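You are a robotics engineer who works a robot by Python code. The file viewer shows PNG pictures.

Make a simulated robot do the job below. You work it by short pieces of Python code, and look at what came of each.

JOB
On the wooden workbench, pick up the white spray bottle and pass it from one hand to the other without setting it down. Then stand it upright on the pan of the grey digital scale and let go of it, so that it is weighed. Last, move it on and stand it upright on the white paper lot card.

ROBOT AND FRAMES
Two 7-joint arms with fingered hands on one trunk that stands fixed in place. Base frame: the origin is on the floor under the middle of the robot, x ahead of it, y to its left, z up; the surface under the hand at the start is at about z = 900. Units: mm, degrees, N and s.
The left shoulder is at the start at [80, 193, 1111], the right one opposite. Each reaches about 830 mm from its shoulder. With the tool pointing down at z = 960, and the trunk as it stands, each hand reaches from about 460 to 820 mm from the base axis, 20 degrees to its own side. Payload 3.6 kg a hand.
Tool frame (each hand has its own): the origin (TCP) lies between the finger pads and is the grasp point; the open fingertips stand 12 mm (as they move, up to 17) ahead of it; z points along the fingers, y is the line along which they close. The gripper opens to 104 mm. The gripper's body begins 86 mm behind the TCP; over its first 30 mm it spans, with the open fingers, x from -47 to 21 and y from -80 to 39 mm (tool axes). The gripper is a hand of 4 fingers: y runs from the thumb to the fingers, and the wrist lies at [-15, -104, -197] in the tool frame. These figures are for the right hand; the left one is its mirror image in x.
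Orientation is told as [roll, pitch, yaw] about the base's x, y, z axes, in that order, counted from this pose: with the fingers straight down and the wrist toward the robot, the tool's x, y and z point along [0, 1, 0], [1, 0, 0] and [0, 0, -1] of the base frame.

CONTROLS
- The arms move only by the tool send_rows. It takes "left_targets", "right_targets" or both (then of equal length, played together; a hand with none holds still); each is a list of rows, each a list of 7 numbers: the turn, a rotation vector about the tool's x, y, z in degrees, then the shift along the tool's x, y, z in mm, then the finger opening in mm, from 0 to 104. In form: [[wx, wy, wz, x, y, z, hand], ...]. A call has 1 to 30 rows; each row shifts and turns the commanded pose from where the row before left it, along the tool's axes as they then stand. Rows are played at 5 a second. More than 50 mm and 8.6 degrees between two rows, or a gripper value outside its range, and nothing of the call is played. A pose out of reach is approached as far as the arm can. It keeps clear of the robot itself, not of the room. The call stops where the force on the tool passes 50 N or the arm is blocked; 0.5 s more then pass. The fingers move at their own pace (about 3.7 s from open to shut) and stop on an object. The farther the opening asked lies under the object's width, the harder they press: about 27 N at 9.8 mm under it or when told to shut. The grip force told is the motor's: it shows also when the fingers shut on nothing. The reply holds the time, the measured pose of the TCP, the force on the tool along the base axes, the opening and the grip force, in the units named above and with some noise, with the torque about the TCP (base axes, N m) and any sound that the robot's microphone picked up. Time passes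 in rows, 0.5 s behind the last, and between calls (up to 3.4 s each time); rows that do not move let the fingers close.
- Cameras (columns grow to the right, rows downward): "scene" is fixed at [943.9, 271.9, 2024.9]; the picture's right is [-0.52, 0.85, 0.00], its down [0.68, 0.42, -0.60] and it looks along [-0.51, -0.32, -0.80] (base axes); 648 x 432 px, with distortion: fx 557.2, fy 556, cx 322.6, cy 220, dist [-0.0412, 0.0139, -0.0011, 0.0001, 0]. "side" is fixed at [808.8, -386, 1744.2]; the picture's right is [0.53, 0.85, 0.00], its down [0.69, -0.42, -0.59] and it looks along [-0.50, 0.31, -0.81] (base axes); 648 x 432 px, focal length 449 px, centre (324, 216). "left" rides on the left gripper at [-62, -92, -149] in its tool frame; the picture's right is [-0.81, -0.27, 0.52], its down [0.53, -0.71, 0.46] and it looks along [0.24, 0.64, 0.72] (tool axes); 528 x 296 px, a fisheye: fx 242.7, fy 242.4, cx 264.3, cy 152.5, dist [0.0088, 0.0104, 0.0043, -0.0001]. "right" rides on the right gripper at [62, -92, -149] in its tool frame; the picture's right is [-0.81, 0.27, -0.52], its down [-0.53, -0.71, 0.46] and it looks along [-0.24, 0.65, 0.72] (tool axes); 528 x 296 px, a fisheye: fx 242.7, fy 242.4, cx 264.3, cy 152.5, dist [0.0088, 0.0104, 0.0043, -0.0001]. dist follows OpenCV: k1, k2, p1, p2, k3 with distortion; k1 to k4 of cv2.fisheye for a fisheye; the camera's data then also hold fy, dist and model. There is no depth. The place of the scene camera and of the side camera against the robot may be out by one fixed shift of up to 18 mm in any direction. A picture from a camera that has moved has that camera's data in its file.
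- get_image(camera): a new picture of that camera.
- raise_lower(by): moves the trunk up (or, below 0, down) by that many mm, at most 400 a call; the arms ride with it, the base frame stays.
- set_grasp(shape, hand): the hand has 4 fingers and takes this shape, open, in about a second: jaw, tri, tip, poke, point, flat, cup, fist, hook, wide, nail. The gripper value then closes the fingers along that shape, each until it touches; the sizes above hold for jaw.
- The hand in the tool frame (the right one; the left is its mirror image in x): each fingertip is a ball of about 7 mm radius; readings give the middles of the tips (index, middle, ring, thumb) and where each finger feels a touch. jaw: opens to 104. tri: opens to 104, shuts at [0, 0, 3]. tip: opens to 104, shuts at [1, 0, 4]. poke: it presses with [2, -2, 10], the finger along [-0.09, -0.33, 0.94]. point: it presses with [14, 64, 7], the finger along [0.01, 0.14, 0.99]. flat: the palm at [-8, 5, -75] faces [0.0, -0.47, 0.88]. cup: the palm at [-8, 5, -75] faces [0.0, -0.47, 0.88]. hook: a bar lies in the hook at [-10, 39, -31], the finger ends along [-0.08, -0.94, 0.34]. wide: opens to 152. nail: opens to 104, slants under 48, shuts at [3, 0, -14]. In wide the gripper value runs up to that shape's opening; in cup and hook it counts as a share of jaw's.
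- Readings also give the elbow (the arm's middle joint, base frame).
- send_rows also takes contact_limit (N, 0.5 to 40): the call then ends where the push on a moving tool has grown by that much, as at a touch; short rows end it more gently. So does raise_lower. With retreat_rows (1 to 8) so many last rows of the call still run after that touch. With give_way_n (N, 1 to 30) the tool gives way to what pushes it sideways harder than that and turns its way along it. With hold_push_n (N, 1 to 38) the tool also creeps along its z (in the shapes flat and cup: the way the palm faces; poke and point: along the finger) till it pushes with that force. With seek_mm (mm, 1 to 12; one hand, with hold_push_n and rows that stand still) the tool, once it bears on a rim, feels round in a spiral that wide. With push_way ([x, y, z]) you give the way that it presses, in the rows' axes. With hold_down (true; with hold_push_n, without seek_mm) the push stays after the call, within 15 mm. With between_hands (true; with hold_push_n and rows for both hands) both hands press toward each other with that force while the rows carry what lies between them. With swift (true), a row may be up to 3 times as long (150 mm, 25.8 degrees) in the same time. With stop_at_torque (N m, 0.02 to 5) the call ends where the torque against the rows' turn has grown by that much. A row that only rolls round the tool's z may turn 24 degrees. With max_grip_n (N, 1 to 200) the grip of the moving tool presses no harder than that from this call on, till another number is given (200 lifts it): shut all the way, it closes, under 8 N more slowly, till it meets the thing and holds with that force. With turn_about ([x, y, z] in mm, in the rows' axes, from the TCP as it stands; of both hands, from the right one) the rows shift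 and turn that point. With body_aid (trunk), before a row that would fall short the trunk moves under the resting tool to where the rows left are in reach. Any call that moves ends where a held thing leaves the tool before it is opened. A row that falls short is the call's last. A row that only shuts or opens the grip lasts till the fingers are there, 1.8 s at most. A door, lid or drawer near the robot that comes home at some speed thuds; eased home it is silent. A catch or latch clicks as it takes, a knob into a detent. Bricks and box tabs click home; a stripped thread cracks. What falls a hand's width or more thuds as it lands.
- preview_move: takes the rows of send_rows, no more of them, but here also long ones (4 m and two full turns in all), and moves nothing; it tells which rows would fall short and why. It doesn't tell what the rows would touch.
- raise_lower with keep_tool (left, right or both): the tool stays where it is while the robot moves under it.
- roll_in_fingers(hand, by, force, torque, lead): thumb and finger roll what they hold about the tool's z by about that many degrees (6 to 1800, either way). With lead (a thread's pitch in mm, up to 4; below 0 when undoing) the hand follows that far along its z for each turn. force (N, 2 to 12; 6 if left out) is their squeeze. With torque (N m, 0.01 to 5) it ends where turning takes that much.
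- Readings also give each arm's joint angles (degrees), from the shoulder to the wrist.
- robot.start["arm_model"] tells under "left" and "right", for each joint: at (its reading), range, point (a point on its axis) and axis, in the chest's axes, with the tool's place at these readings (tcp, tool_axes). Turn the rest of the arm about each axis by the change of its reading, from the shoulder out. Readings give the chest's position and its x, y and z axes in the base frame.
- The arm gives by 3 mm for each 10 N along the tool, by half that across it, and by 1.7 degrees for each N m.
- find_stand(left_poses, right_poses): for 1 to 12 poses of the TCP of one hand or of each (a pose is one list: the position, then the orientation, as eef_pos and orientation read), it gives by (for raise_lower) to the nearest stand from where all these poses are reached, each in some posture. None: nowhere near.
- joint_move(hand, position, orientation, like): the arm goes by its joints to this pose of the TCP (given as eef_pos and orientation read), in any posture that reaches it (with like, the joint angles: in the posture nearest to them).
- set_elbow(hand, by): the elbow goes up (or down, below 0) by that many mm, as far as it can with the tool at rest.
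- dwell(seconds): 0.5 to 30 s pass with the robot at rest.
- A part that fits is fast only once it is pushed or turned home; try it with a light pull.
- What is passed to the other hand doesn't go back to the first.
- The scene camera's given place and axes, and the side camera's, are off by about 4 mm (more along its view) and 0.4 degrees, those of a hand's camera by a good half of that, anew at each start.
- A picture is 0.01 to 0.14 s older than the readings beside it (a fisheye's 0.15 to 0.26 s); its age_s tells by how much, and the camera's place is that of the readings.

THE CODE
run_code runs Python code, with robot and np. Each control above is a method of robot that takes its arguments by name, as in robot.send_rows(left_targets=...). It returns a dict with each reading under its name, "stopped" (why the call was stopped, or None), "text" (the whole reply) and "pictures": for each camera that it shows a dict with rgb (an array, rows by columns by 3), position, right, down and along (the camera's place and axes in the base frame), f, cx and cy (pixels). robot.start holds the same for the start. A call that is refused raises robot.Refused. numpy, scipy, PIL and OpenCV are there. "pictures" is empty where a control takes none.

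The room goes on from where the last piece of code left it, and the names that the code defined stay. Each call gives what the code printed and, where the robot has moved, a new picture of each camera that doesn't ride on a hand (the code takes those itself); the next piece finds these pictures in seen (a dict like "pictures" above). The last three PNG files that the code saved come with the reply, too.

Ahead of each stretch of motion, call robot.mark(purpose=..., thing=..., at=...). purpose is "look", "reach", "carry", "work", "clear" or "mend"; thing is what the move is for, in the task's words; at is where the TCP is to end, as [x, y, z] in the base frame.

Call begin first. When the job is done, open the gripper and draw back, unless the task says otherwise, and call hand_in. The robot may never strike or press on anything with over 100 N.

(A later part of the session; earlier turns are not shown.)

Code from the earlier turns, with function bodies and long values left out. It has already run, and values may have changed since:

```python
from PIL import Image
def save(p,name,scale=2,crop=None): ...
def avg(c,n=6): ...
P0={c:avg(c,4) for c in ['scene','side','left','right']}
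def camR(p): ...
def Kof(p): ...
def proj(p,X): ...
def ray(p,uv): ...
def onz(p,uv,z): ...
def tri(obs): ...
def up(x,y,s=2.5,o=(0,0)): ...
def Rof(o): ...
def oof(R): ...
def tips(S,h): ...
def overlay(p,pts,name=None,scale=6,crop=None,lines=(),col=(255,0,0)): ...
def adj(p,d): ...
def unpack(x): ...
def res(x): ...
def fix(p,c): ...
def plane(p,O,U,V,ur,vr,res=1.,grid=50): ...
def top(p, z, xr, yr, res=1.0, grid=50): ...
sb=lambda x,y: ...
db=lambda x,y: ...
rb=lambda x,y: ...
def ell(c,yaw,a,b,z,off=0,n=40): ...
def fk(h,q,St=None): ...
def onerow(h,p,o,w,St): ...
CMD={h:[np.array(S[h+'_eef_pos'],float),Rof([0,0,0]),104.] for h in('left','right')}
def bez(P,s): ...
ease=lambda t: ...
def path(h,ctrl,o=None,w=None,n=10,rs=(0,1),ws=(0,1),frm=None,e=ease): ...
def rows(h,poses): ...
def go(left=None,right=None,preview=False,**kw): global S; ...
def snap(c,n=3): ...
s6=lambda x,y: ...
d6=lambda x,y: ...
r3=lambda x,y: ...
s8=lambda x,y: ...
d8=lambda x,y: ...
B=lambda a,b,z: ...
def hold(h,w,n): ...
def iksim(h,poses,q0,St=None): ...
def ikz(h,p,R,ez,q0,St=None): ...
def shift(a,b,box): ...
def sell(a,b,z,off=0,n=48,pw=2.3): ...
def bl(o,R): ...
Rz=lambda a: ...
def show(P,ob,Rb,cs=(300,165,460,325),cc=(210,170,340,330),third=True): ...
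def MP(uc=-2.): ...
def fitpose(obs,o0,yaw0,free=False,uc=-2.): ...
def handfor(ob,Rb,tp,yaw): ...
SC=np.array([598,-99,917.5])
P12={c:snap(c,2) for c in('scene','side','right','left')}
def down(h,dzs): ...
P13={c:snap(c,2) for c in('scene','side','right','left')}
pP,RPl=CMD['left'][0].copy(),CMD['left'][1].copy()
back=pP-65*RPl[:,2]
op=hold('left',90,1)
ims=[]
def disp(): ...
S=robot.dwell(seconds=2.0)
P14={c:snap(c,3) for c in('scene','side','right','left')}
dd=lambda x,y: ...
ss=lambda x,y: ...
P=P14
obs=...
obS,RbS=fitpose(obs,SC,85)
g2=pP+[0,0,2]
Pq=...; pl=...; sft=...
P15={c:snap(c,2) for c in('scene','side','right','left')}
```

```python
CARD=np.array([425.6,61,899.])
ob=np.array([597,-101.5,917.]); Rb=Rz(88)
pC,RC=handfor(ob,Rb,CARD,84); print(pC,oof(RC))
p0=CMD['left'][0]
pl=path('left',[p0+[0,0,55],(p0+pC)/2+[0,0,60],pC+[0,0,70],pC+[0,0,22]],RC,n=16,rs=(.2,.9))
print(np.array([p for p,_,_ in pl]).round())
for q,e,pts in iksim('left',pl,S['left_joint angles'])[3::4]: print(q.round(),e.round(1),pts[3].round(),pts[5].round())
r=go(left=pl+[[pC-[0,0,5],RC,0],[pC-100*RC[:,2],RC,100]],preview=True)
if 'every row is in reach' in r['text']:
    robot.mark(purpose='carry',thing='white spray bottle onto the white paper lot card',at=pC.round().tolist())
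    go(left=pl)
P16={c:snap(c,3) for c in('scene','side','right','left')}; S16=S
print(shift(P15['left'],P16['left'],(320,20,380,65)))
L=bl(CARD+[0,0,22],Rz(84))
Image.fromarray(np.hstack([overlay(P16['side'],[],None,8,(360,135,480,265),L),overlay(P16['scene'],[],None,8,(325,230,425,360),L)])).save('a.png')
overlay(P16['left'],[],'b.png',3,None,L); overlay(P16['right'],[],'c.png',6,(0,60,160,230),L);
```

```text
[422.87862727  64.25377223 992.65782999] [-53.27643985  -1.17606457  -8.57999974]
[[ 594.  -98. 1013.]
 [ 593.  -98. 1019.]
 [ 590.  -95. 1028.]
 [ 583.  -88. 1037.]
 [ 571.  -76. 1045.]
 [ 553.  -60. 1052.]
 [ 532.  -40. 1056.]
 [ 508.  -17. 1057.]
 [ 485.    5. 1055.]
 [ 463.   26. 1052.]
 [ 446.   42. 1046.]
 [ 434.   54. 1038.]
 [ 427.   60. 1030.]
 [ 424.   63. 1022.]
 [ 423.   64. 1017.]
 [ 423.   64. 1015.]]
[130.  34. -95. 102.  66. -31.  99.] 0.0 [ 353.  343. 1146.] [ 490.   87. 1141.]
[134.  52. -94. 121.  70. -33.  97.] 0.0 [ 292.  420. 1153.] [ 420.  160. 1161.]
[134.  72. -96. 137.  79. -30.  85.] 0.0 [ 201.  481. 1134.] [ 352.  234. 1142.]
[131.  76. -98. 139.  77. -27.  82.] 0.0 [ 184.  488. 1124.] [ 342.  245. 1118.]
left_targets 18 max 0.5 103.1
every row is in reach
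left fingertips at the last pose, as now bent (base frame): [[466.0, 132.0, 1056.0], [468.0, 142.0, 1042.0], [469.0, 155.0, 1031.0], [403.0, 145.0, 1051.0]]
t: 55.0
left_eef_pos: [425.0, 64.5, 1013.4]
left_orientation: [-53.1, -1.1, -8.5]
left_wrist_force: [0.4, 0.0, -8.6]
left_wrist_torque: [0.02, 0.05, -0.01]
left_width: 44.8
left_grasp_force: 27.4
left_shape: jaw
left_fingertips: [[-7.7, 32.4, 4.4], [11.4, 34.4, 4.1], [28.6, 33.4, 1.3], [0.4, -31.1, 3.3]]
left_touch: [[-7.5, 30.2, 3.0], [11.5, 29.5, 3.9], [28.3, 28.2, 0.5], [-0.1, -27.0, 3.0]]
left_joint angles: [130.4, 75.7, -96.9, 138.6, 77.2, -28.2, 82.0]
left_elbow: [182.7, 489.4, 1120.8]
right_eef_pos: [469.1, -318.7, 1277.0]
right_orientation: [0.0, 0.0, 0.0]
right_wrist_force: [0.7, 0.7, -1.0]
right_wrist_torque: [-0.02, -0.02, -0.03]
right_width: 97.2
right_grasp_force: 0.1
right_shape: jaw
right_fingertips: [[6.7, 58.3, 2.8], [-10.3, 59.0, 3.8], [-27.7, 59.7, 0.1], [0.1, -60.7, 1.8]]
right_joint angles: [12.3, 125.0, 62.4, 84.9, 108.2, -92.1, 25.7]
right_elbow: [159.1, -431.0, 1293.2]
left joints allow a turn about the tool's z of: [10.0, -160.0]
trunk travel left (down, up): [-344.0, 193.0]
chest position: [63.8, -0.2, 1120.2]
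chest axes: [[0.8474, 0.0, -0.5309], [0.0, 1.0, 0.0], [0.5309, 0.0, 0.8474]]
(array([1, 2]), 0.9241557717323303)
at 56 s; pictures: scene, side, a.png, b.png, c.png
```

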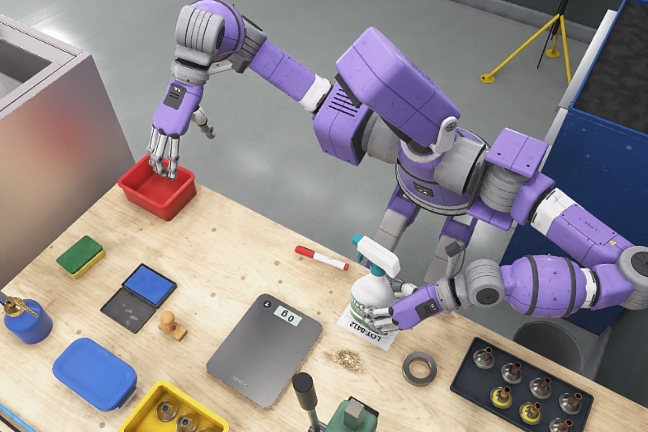

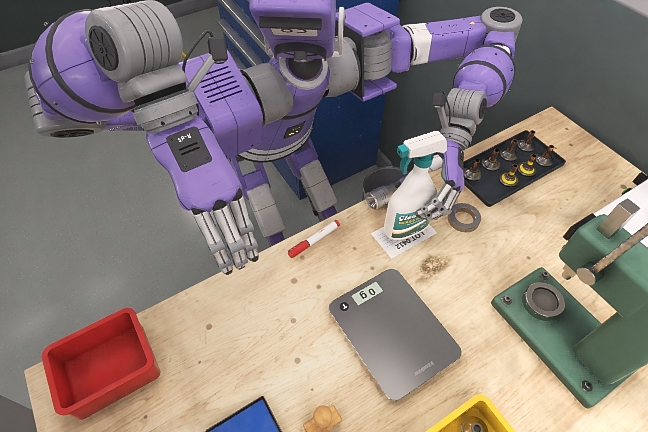

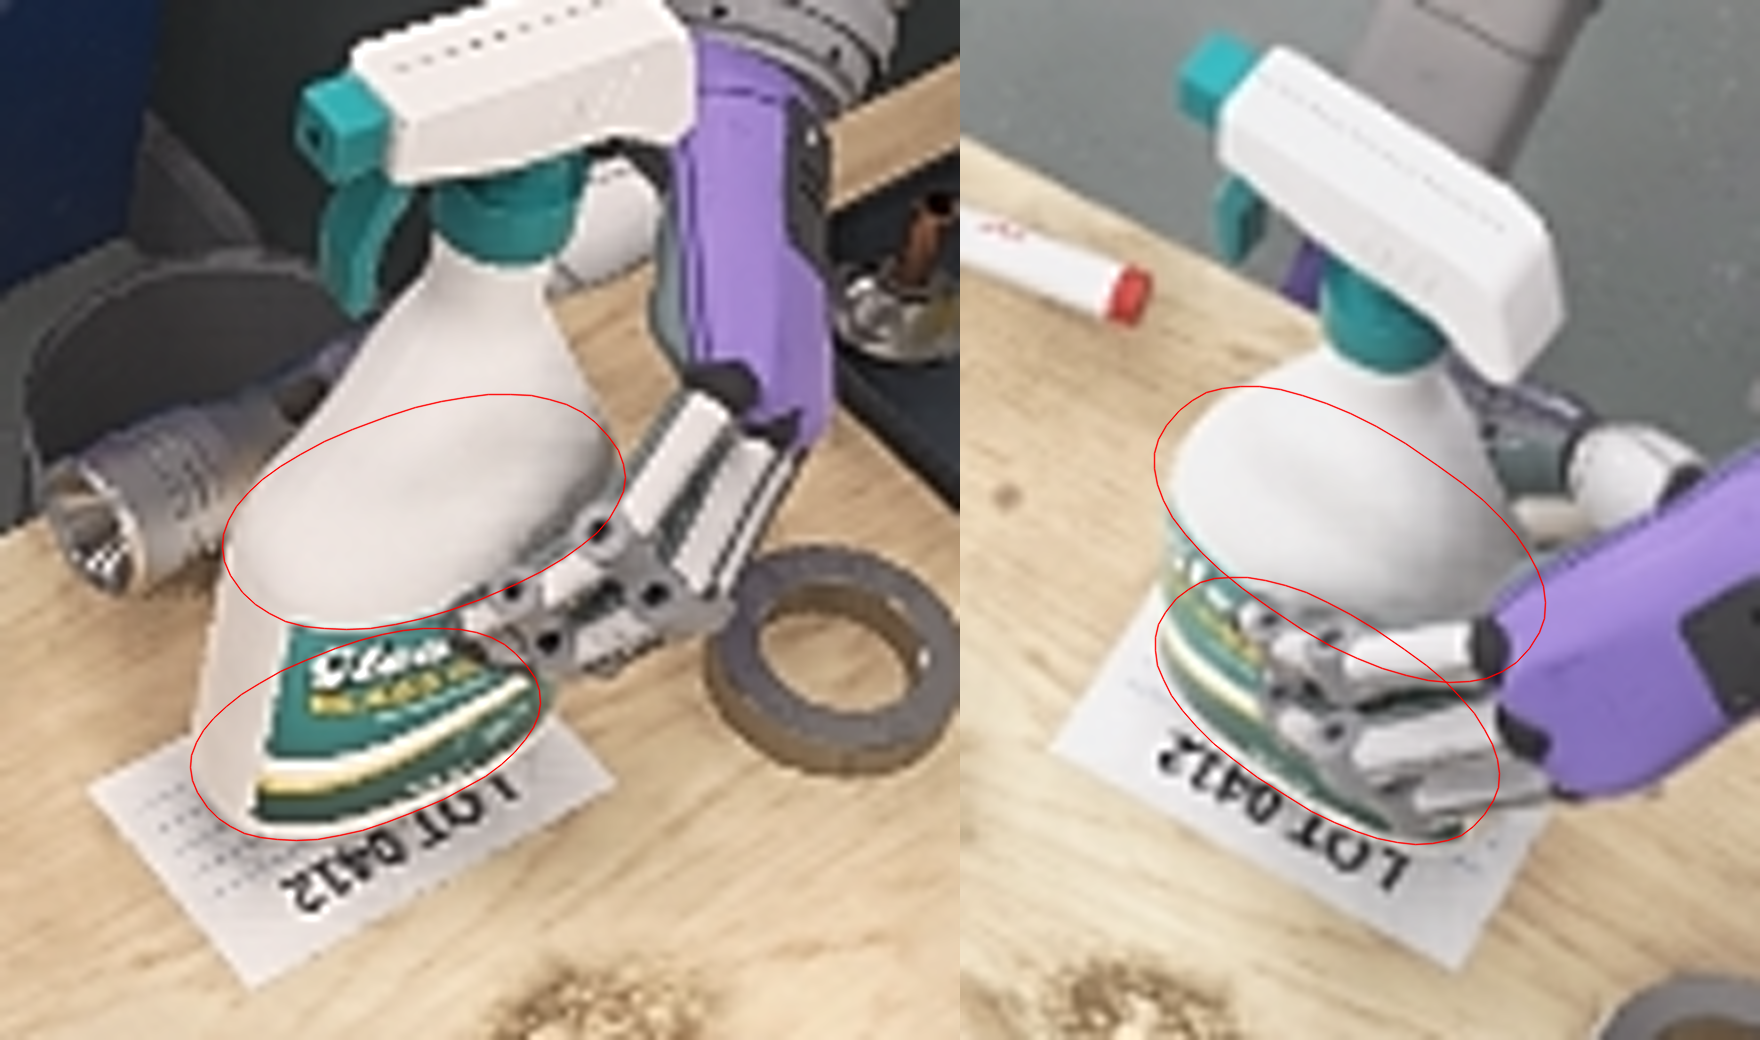

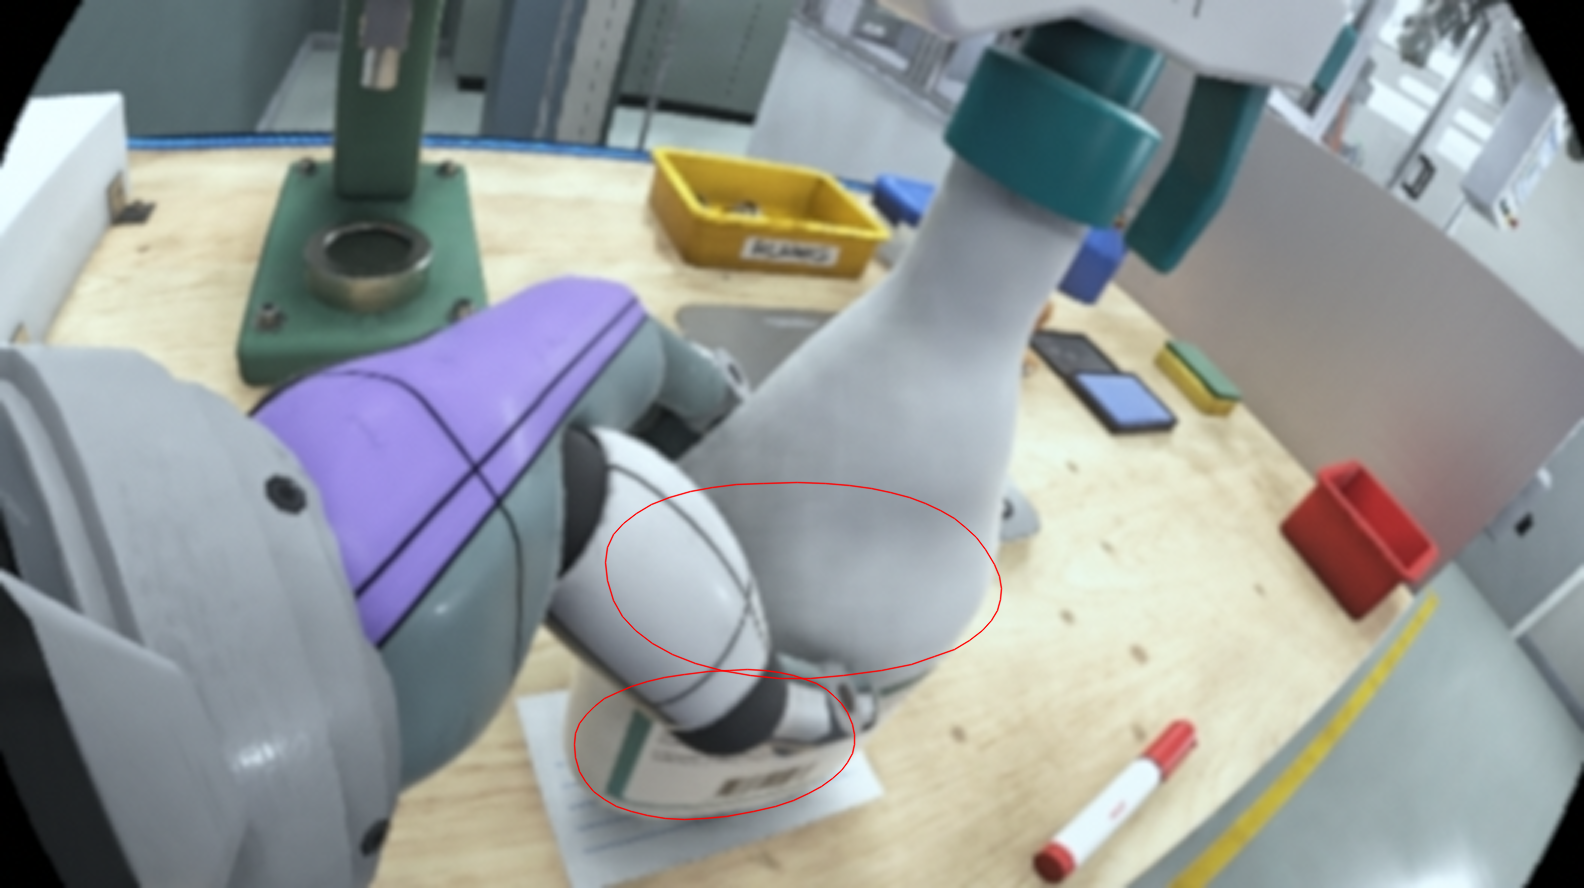

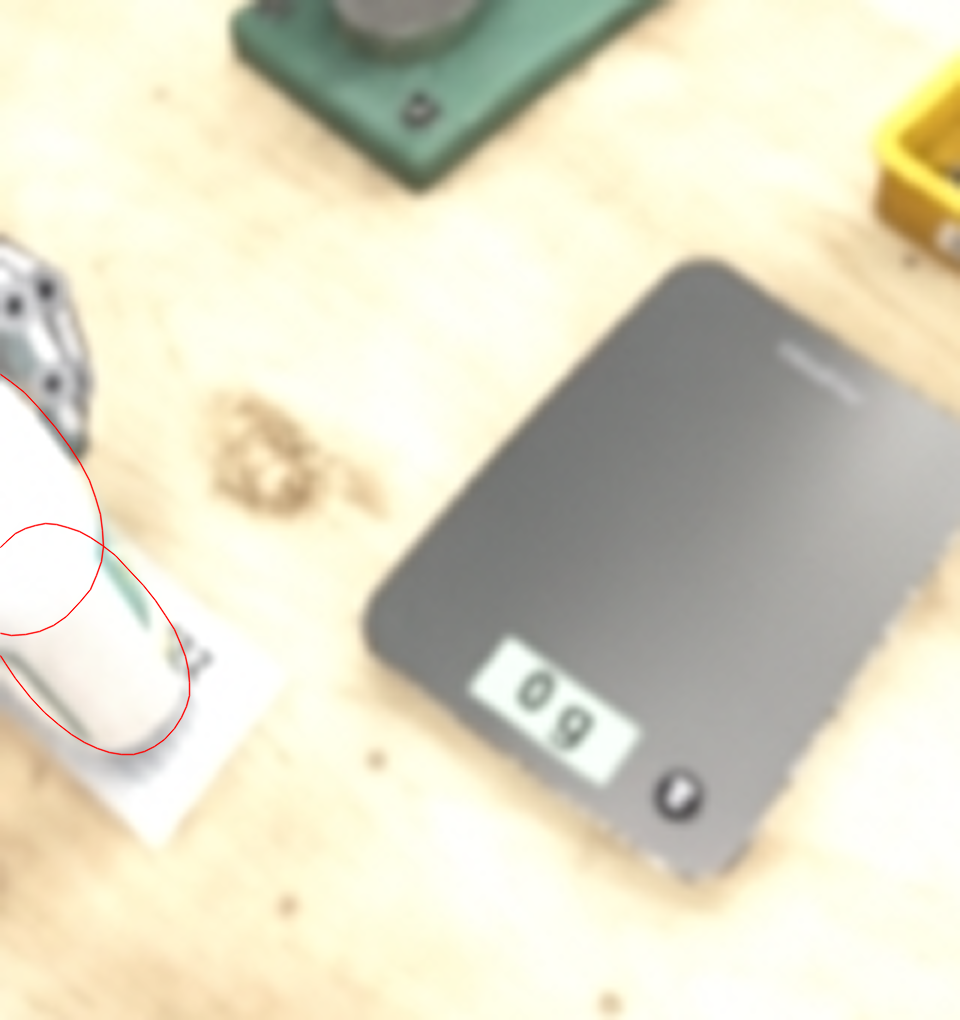

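```python
pl=down('left',[4,4.5,4,3,2,1.5,1,1,1,1,1,1,1])
for i,x in enumerate(pl): x[0]=x[0]+np.array([-.5,-2.5,0])*min(1,(i+1)/3)
go(left=pl,contact_limit=6)
P17={c:snap(c,2) for c in('scene','side','right','left')}; S17=S
print(shift(P15['left'],P17['left'],(320,20,380,65)))
show(P17,CARD,Rz(84),(350,115,510,275),(315,215,445,375),False)
```

```text
t: 60.7
left_eef_pos: [423.9, 63.4, 995.9]
left_orientation: [-53.1, -1.0, -8.4]
left_wrist_force: [0.3, 0.1, -6.3]
left_wrist_torque: [0.01, -0.07, 0.0]
left_width: 44.5
left_grasp_force: 27.0
left_shape: jaw
left_fingertips: [[-6.2, 33.2, 3.1], [10.6, 33.4, 3.9], [27.9, 32.3, -0.3], [-1.0, -31.1, 2.7]]
left_touch: [[-5.8, 28.3, 3.7], [11.3, 28.8, 4.2], [27.7, 26.6, 1.4], [-0.4, -27.3, 3.5]]
left_joint angles: [127.6, 75.1, -98.8, 138.6, 70.5, -26.0, 85.1]
left_elbow: [186.5, 484.7, 1117.6]
right_eef_pos: [468.9, -318.7, 1277.0]
right_orientation: [0.0, 0.0, 0.0]
right_wrist_force: [-0.4, 0.0, 0.4]
right_wrist_torque: [0.01, -0.03, -0.03]
right_width: 97.2
right_grasp_force: 0.0
right_shape: jaw
right_fingertips: [[6.7, 58.3, 2.8], [-10.3, 59.0, 3.8], [-27.7, 59.7, 0.1], [0.1, -60.7, 1.8]]
right_joint angles: [12.2, 124.9, 62.3, 85.1, 108.1, -92.0, 25.8]
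right_elbow: [158.3, -432.9, 1294.5]
left joints allow a turn about the tool's z of: [10.0, -160.0]
trunk travel left (down, up): [-344.0, 192.0]
chest position: [63.8, 0.3, 1121.6]
chest axes: [[0.8481, 0.0, -0.5298], [0.0, 1.0, -0.0001], [0.5298, 0.0001, 0.8481]]
stopped in row 10 (left hand): the force on the tool changed by as much as was asked; the commanded pose now lies on the row's line, as far along as the tool got
(array([1, 1]), 0.9028627276420593)
at 61 s; pictures: scene, side, a.png, b.png
```

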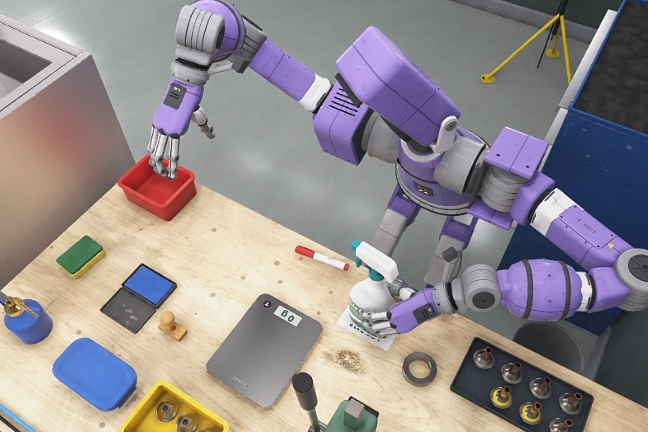

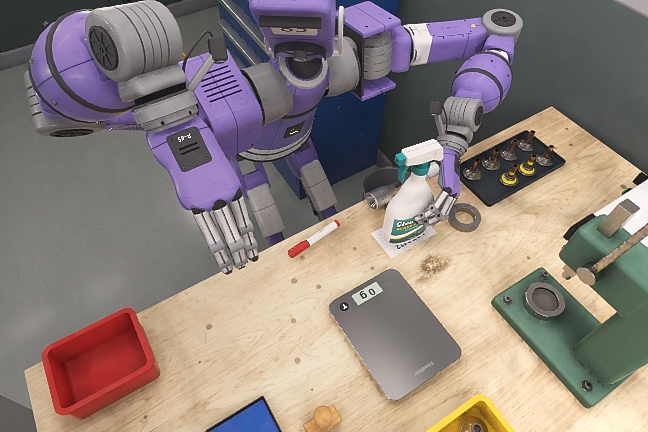

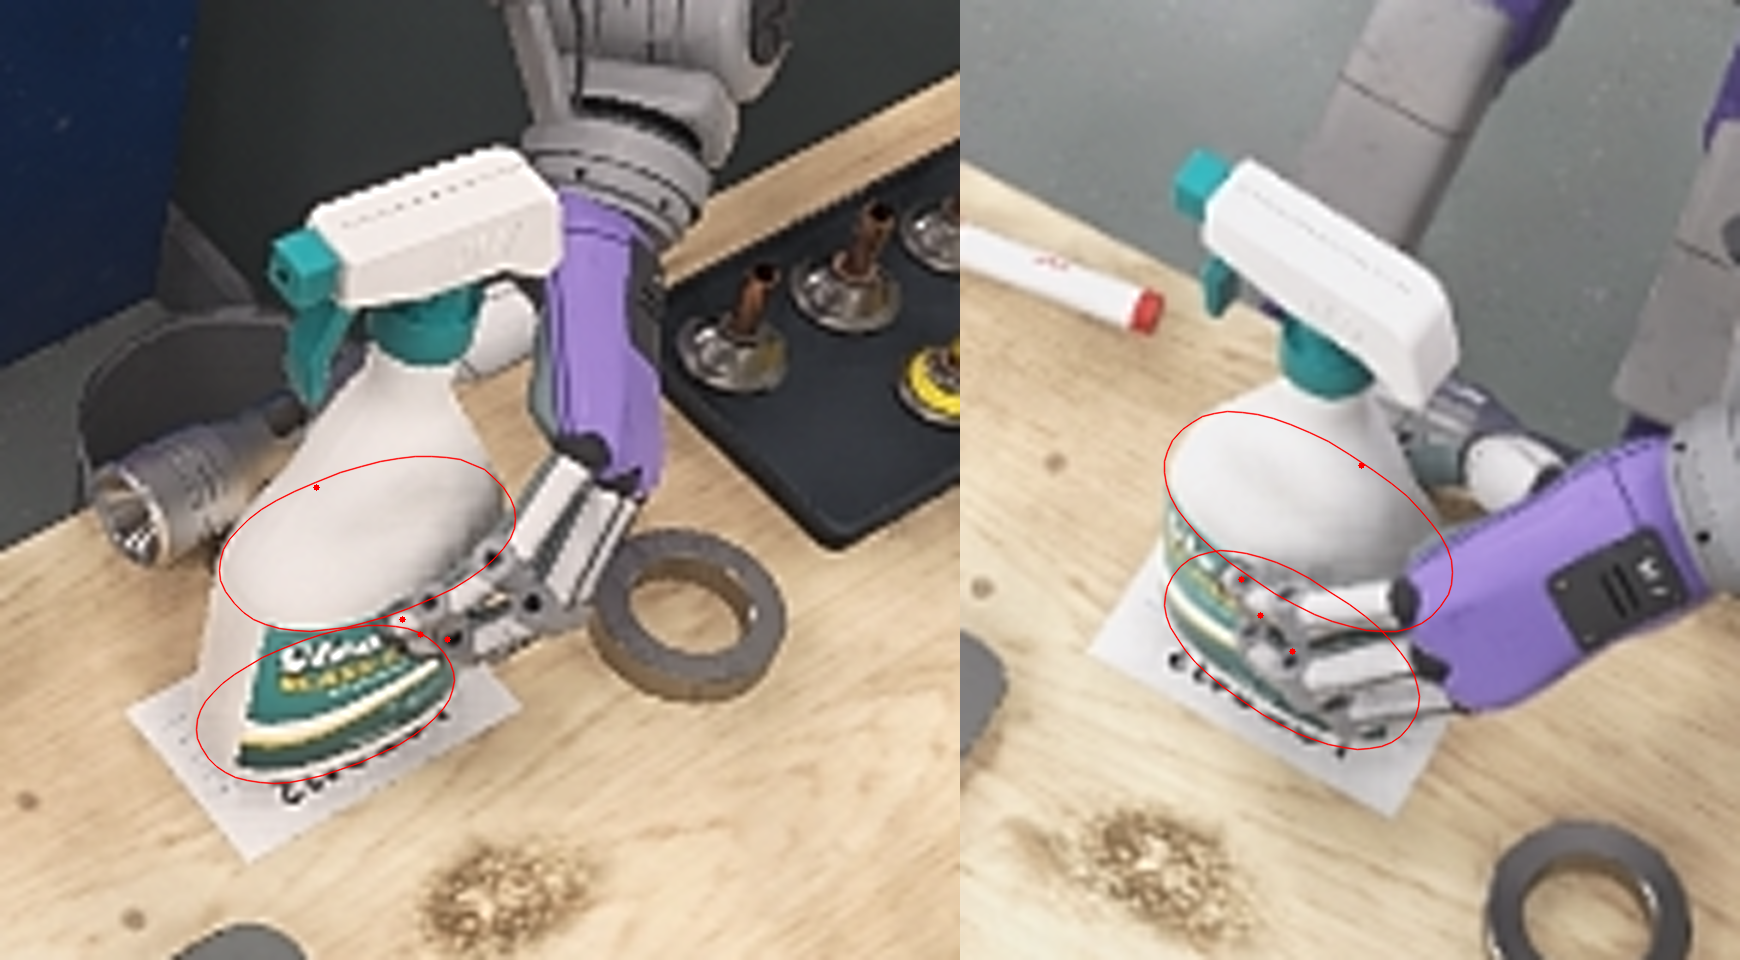

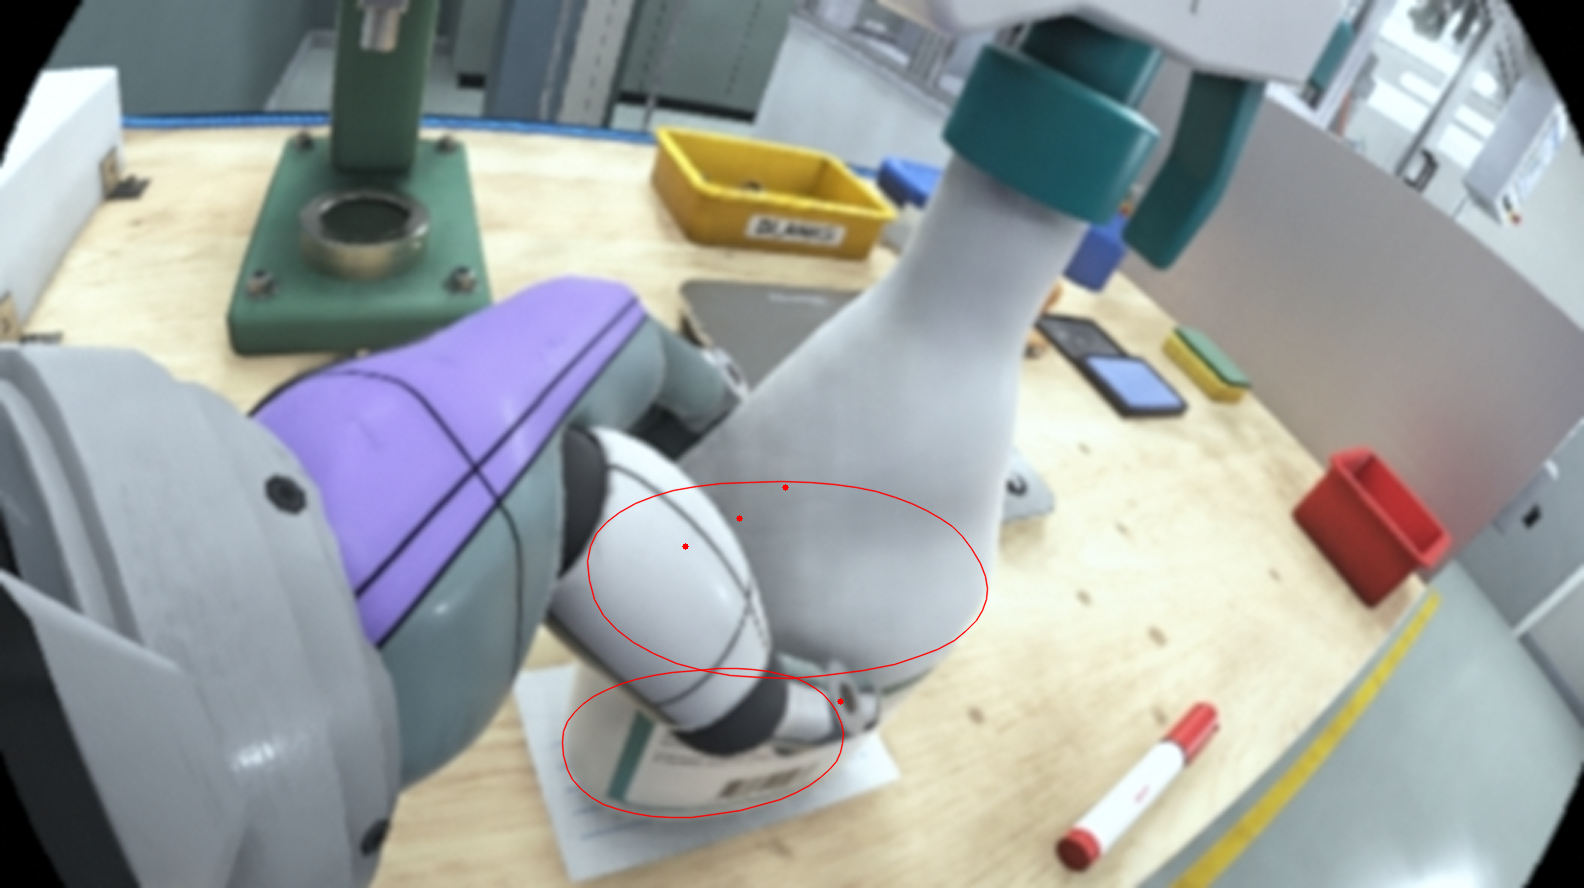

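```python
d=down('left',[.7,.6]); p,R,_=d[-1]
op=[[p.copy(),R.copy(),90.]]
end=p-160*R[:,2]+[0,0,10]
pl=d+op+path('left',[p-80*R[:,2],end],w=104,n=10,ws=(0,.2),frm=op[-1])
r=go(left=pl,preview=True)
for q,e,pts in iksim('left',pl,S['left_joint angles'])[3::3]: print(q.round(),e.round(1),pts[3].round(),pts[5].round())
if 'every row is in reach' in r['text']:
    robot.mark(purpose='clear',thing='white spray bottle on the white paper lot card',at=end.round().tolist())
    go(left=pl)
P18={c:snap(c,3) for c in('scene','side','right','left')}; S18=S
L=bl(CARD,Rz(84))
Image.fromarray(np.hstack([overlay(P18['side'],[],None,8,(360,130,480,265)),overlay(P18['scene'],[],None,8,(325,225,425,360))])).save('a.png')
save(P18['left'],'b.png',3)
Image.fromarray(np.hstack([np.clip(np.abs(P18[c]['rgb'].astype(int)-P0[c]['rgb'])*3,0,255).astype(np.uint8) for c in('scene','side')])).save('c.png')
```

```text
left_targets 13 max 0.0 24.7
every row is in reach
left fingertips at the last pose, as now bent (base frame): [[471.0, 177.0, 1102.0], [473.0, 187.0, 1089.0], [475.0, 200.0, 1077.0], [409.0, 190.0, 1097.0]]
[128.  76. -99. 138.  73. -26.  82.] 0.0 [ 184.  489. 1118.] [ 344.  247. 1102.]
[132.  82. -95. 135.  98. -30.  60.] 0.0 [ 150.  498. 1120.] [ 349.  289. 1134.]
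[136.  87. -90. 127. 119. -41.  43.] 0.0 [ 123.  503. 1122.] [ 356.  343. 1181.]
[138.  88. -88. 122. 125. -48.  38.] 0.0 [ 117.  504. 1123.] [ 360.  371. 1205.]
t: 67.6
left_eef_pos: [438.9, 187.8, 1099.2]
left_orientation: [-53.1, -1.0, -8.6]
left_wrist_force: [0.0, 0.0, 1.0]
left_wrist_torque: [0.0, -0.01, -0.06]
left_width: 102.1
left_grasp_force: 0.1
left_shape: jaw
left_fingertips: [[-5.9, 58.4, 2.9], [11.4, 59.2, 4.1], [27.0, 59.1, 0.9], [-0.1, -59.8, 2.3]]
left_joint angles: [135.8, 88.4, -85.4, 121.9, 124.4, -47.4, 38.4]
left_elbow: [116.2, 500.7, 1123.1]
right_eef_pos: [468.7, -318.7, 1277.2]
right_orientation: [0.0, 0.0, 0.0]
right_wrist_force: [-0.4, 0.6, 0.1]
right_wrist_torque: [0.07, 0.04, -0.06]
right_width: 97.2
right_grasp_force: 0.1
right_shape: jaw
right_fingertips: [[6.7, 58.3, 2.8], [-10.3, 59.0, 3.8], [-27.7, 59.7, 0.1], [0.1, -60.7, 1.8]]
right_joint angles: [12.2, 124.9, 62.3, 85.1, 108.1, -91.9, 25.8]
right_elbow: [158.3, -432.9, 1294.5]
left joints allow a turn about the tool's z of: [40.0, -160.0]
trunk travel left (down, up): [-344.0, 192.0]
chest position: [63.6, 0.2, 1121.7]
chest axes: [[0.8483, 0.0, -0.5296], [0.0, 1.0, 0.0], [0.5296, 0.0, 0.8483]]
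at 69 s; pictures: scene, side, a.png, b.png, c.png
```

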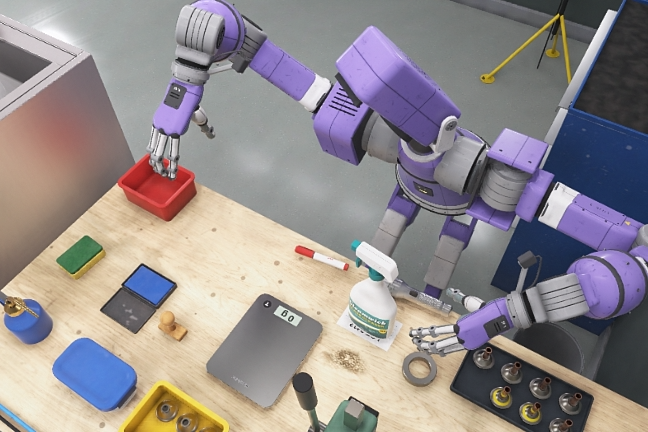

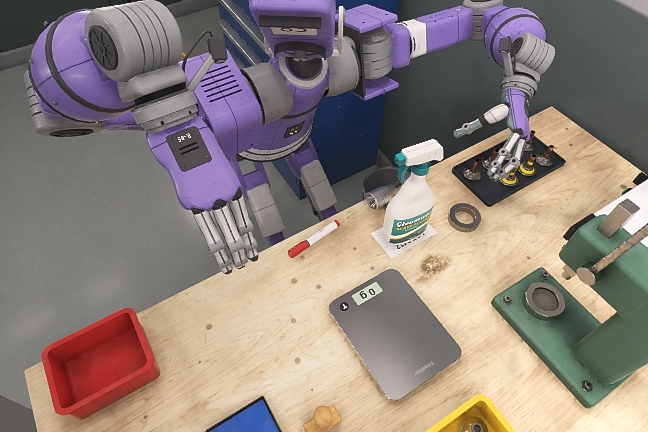

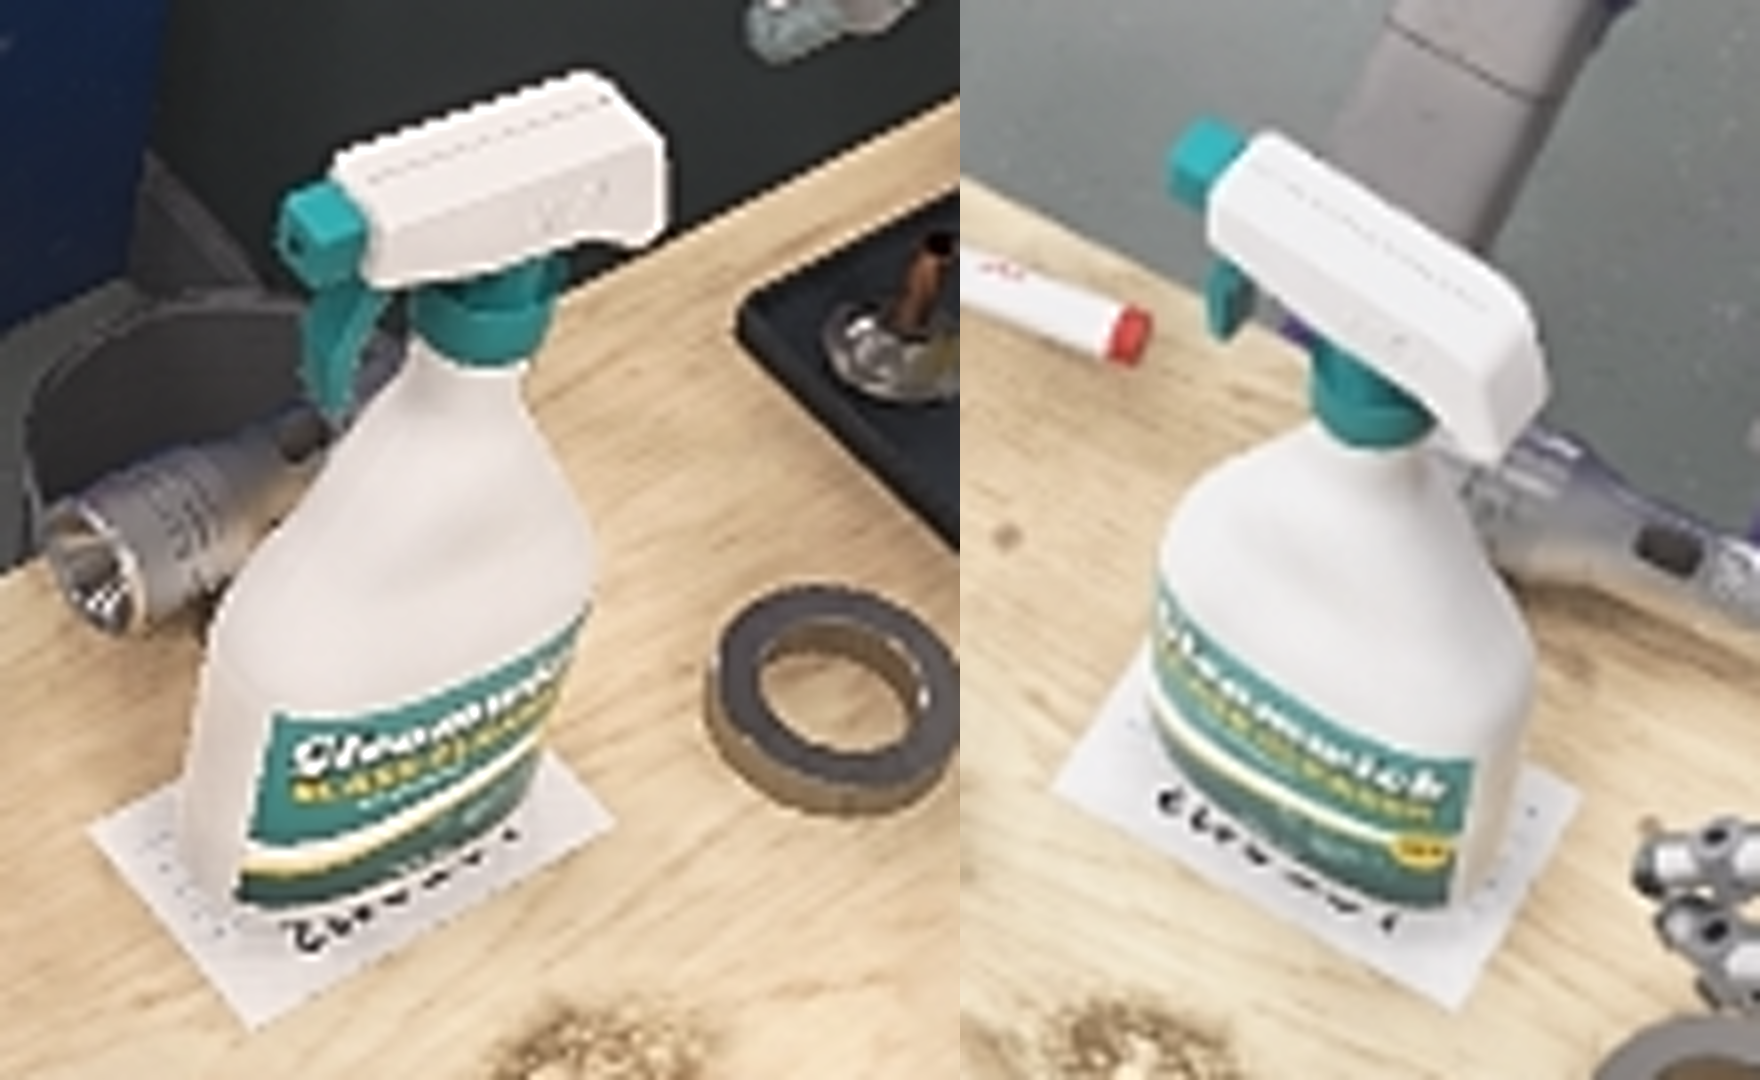

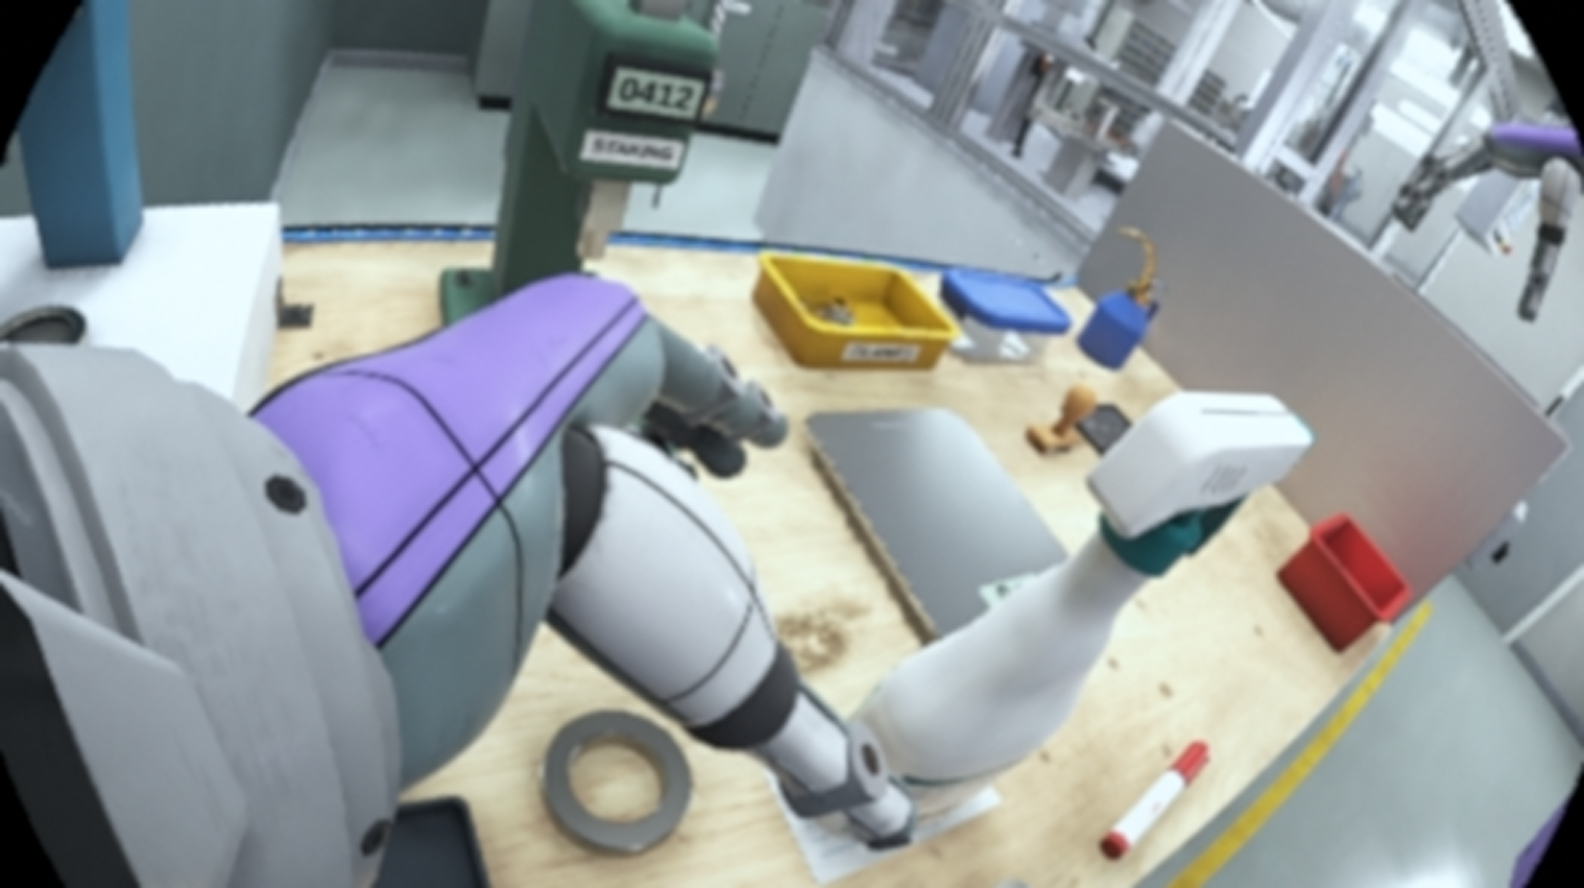

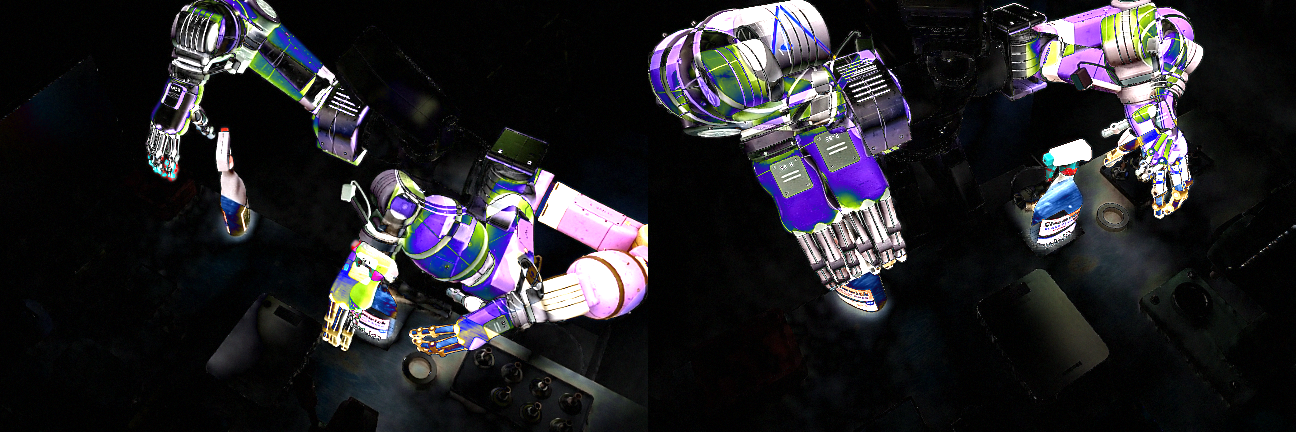

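Request:
hand_in()

```text
Handed in.
```

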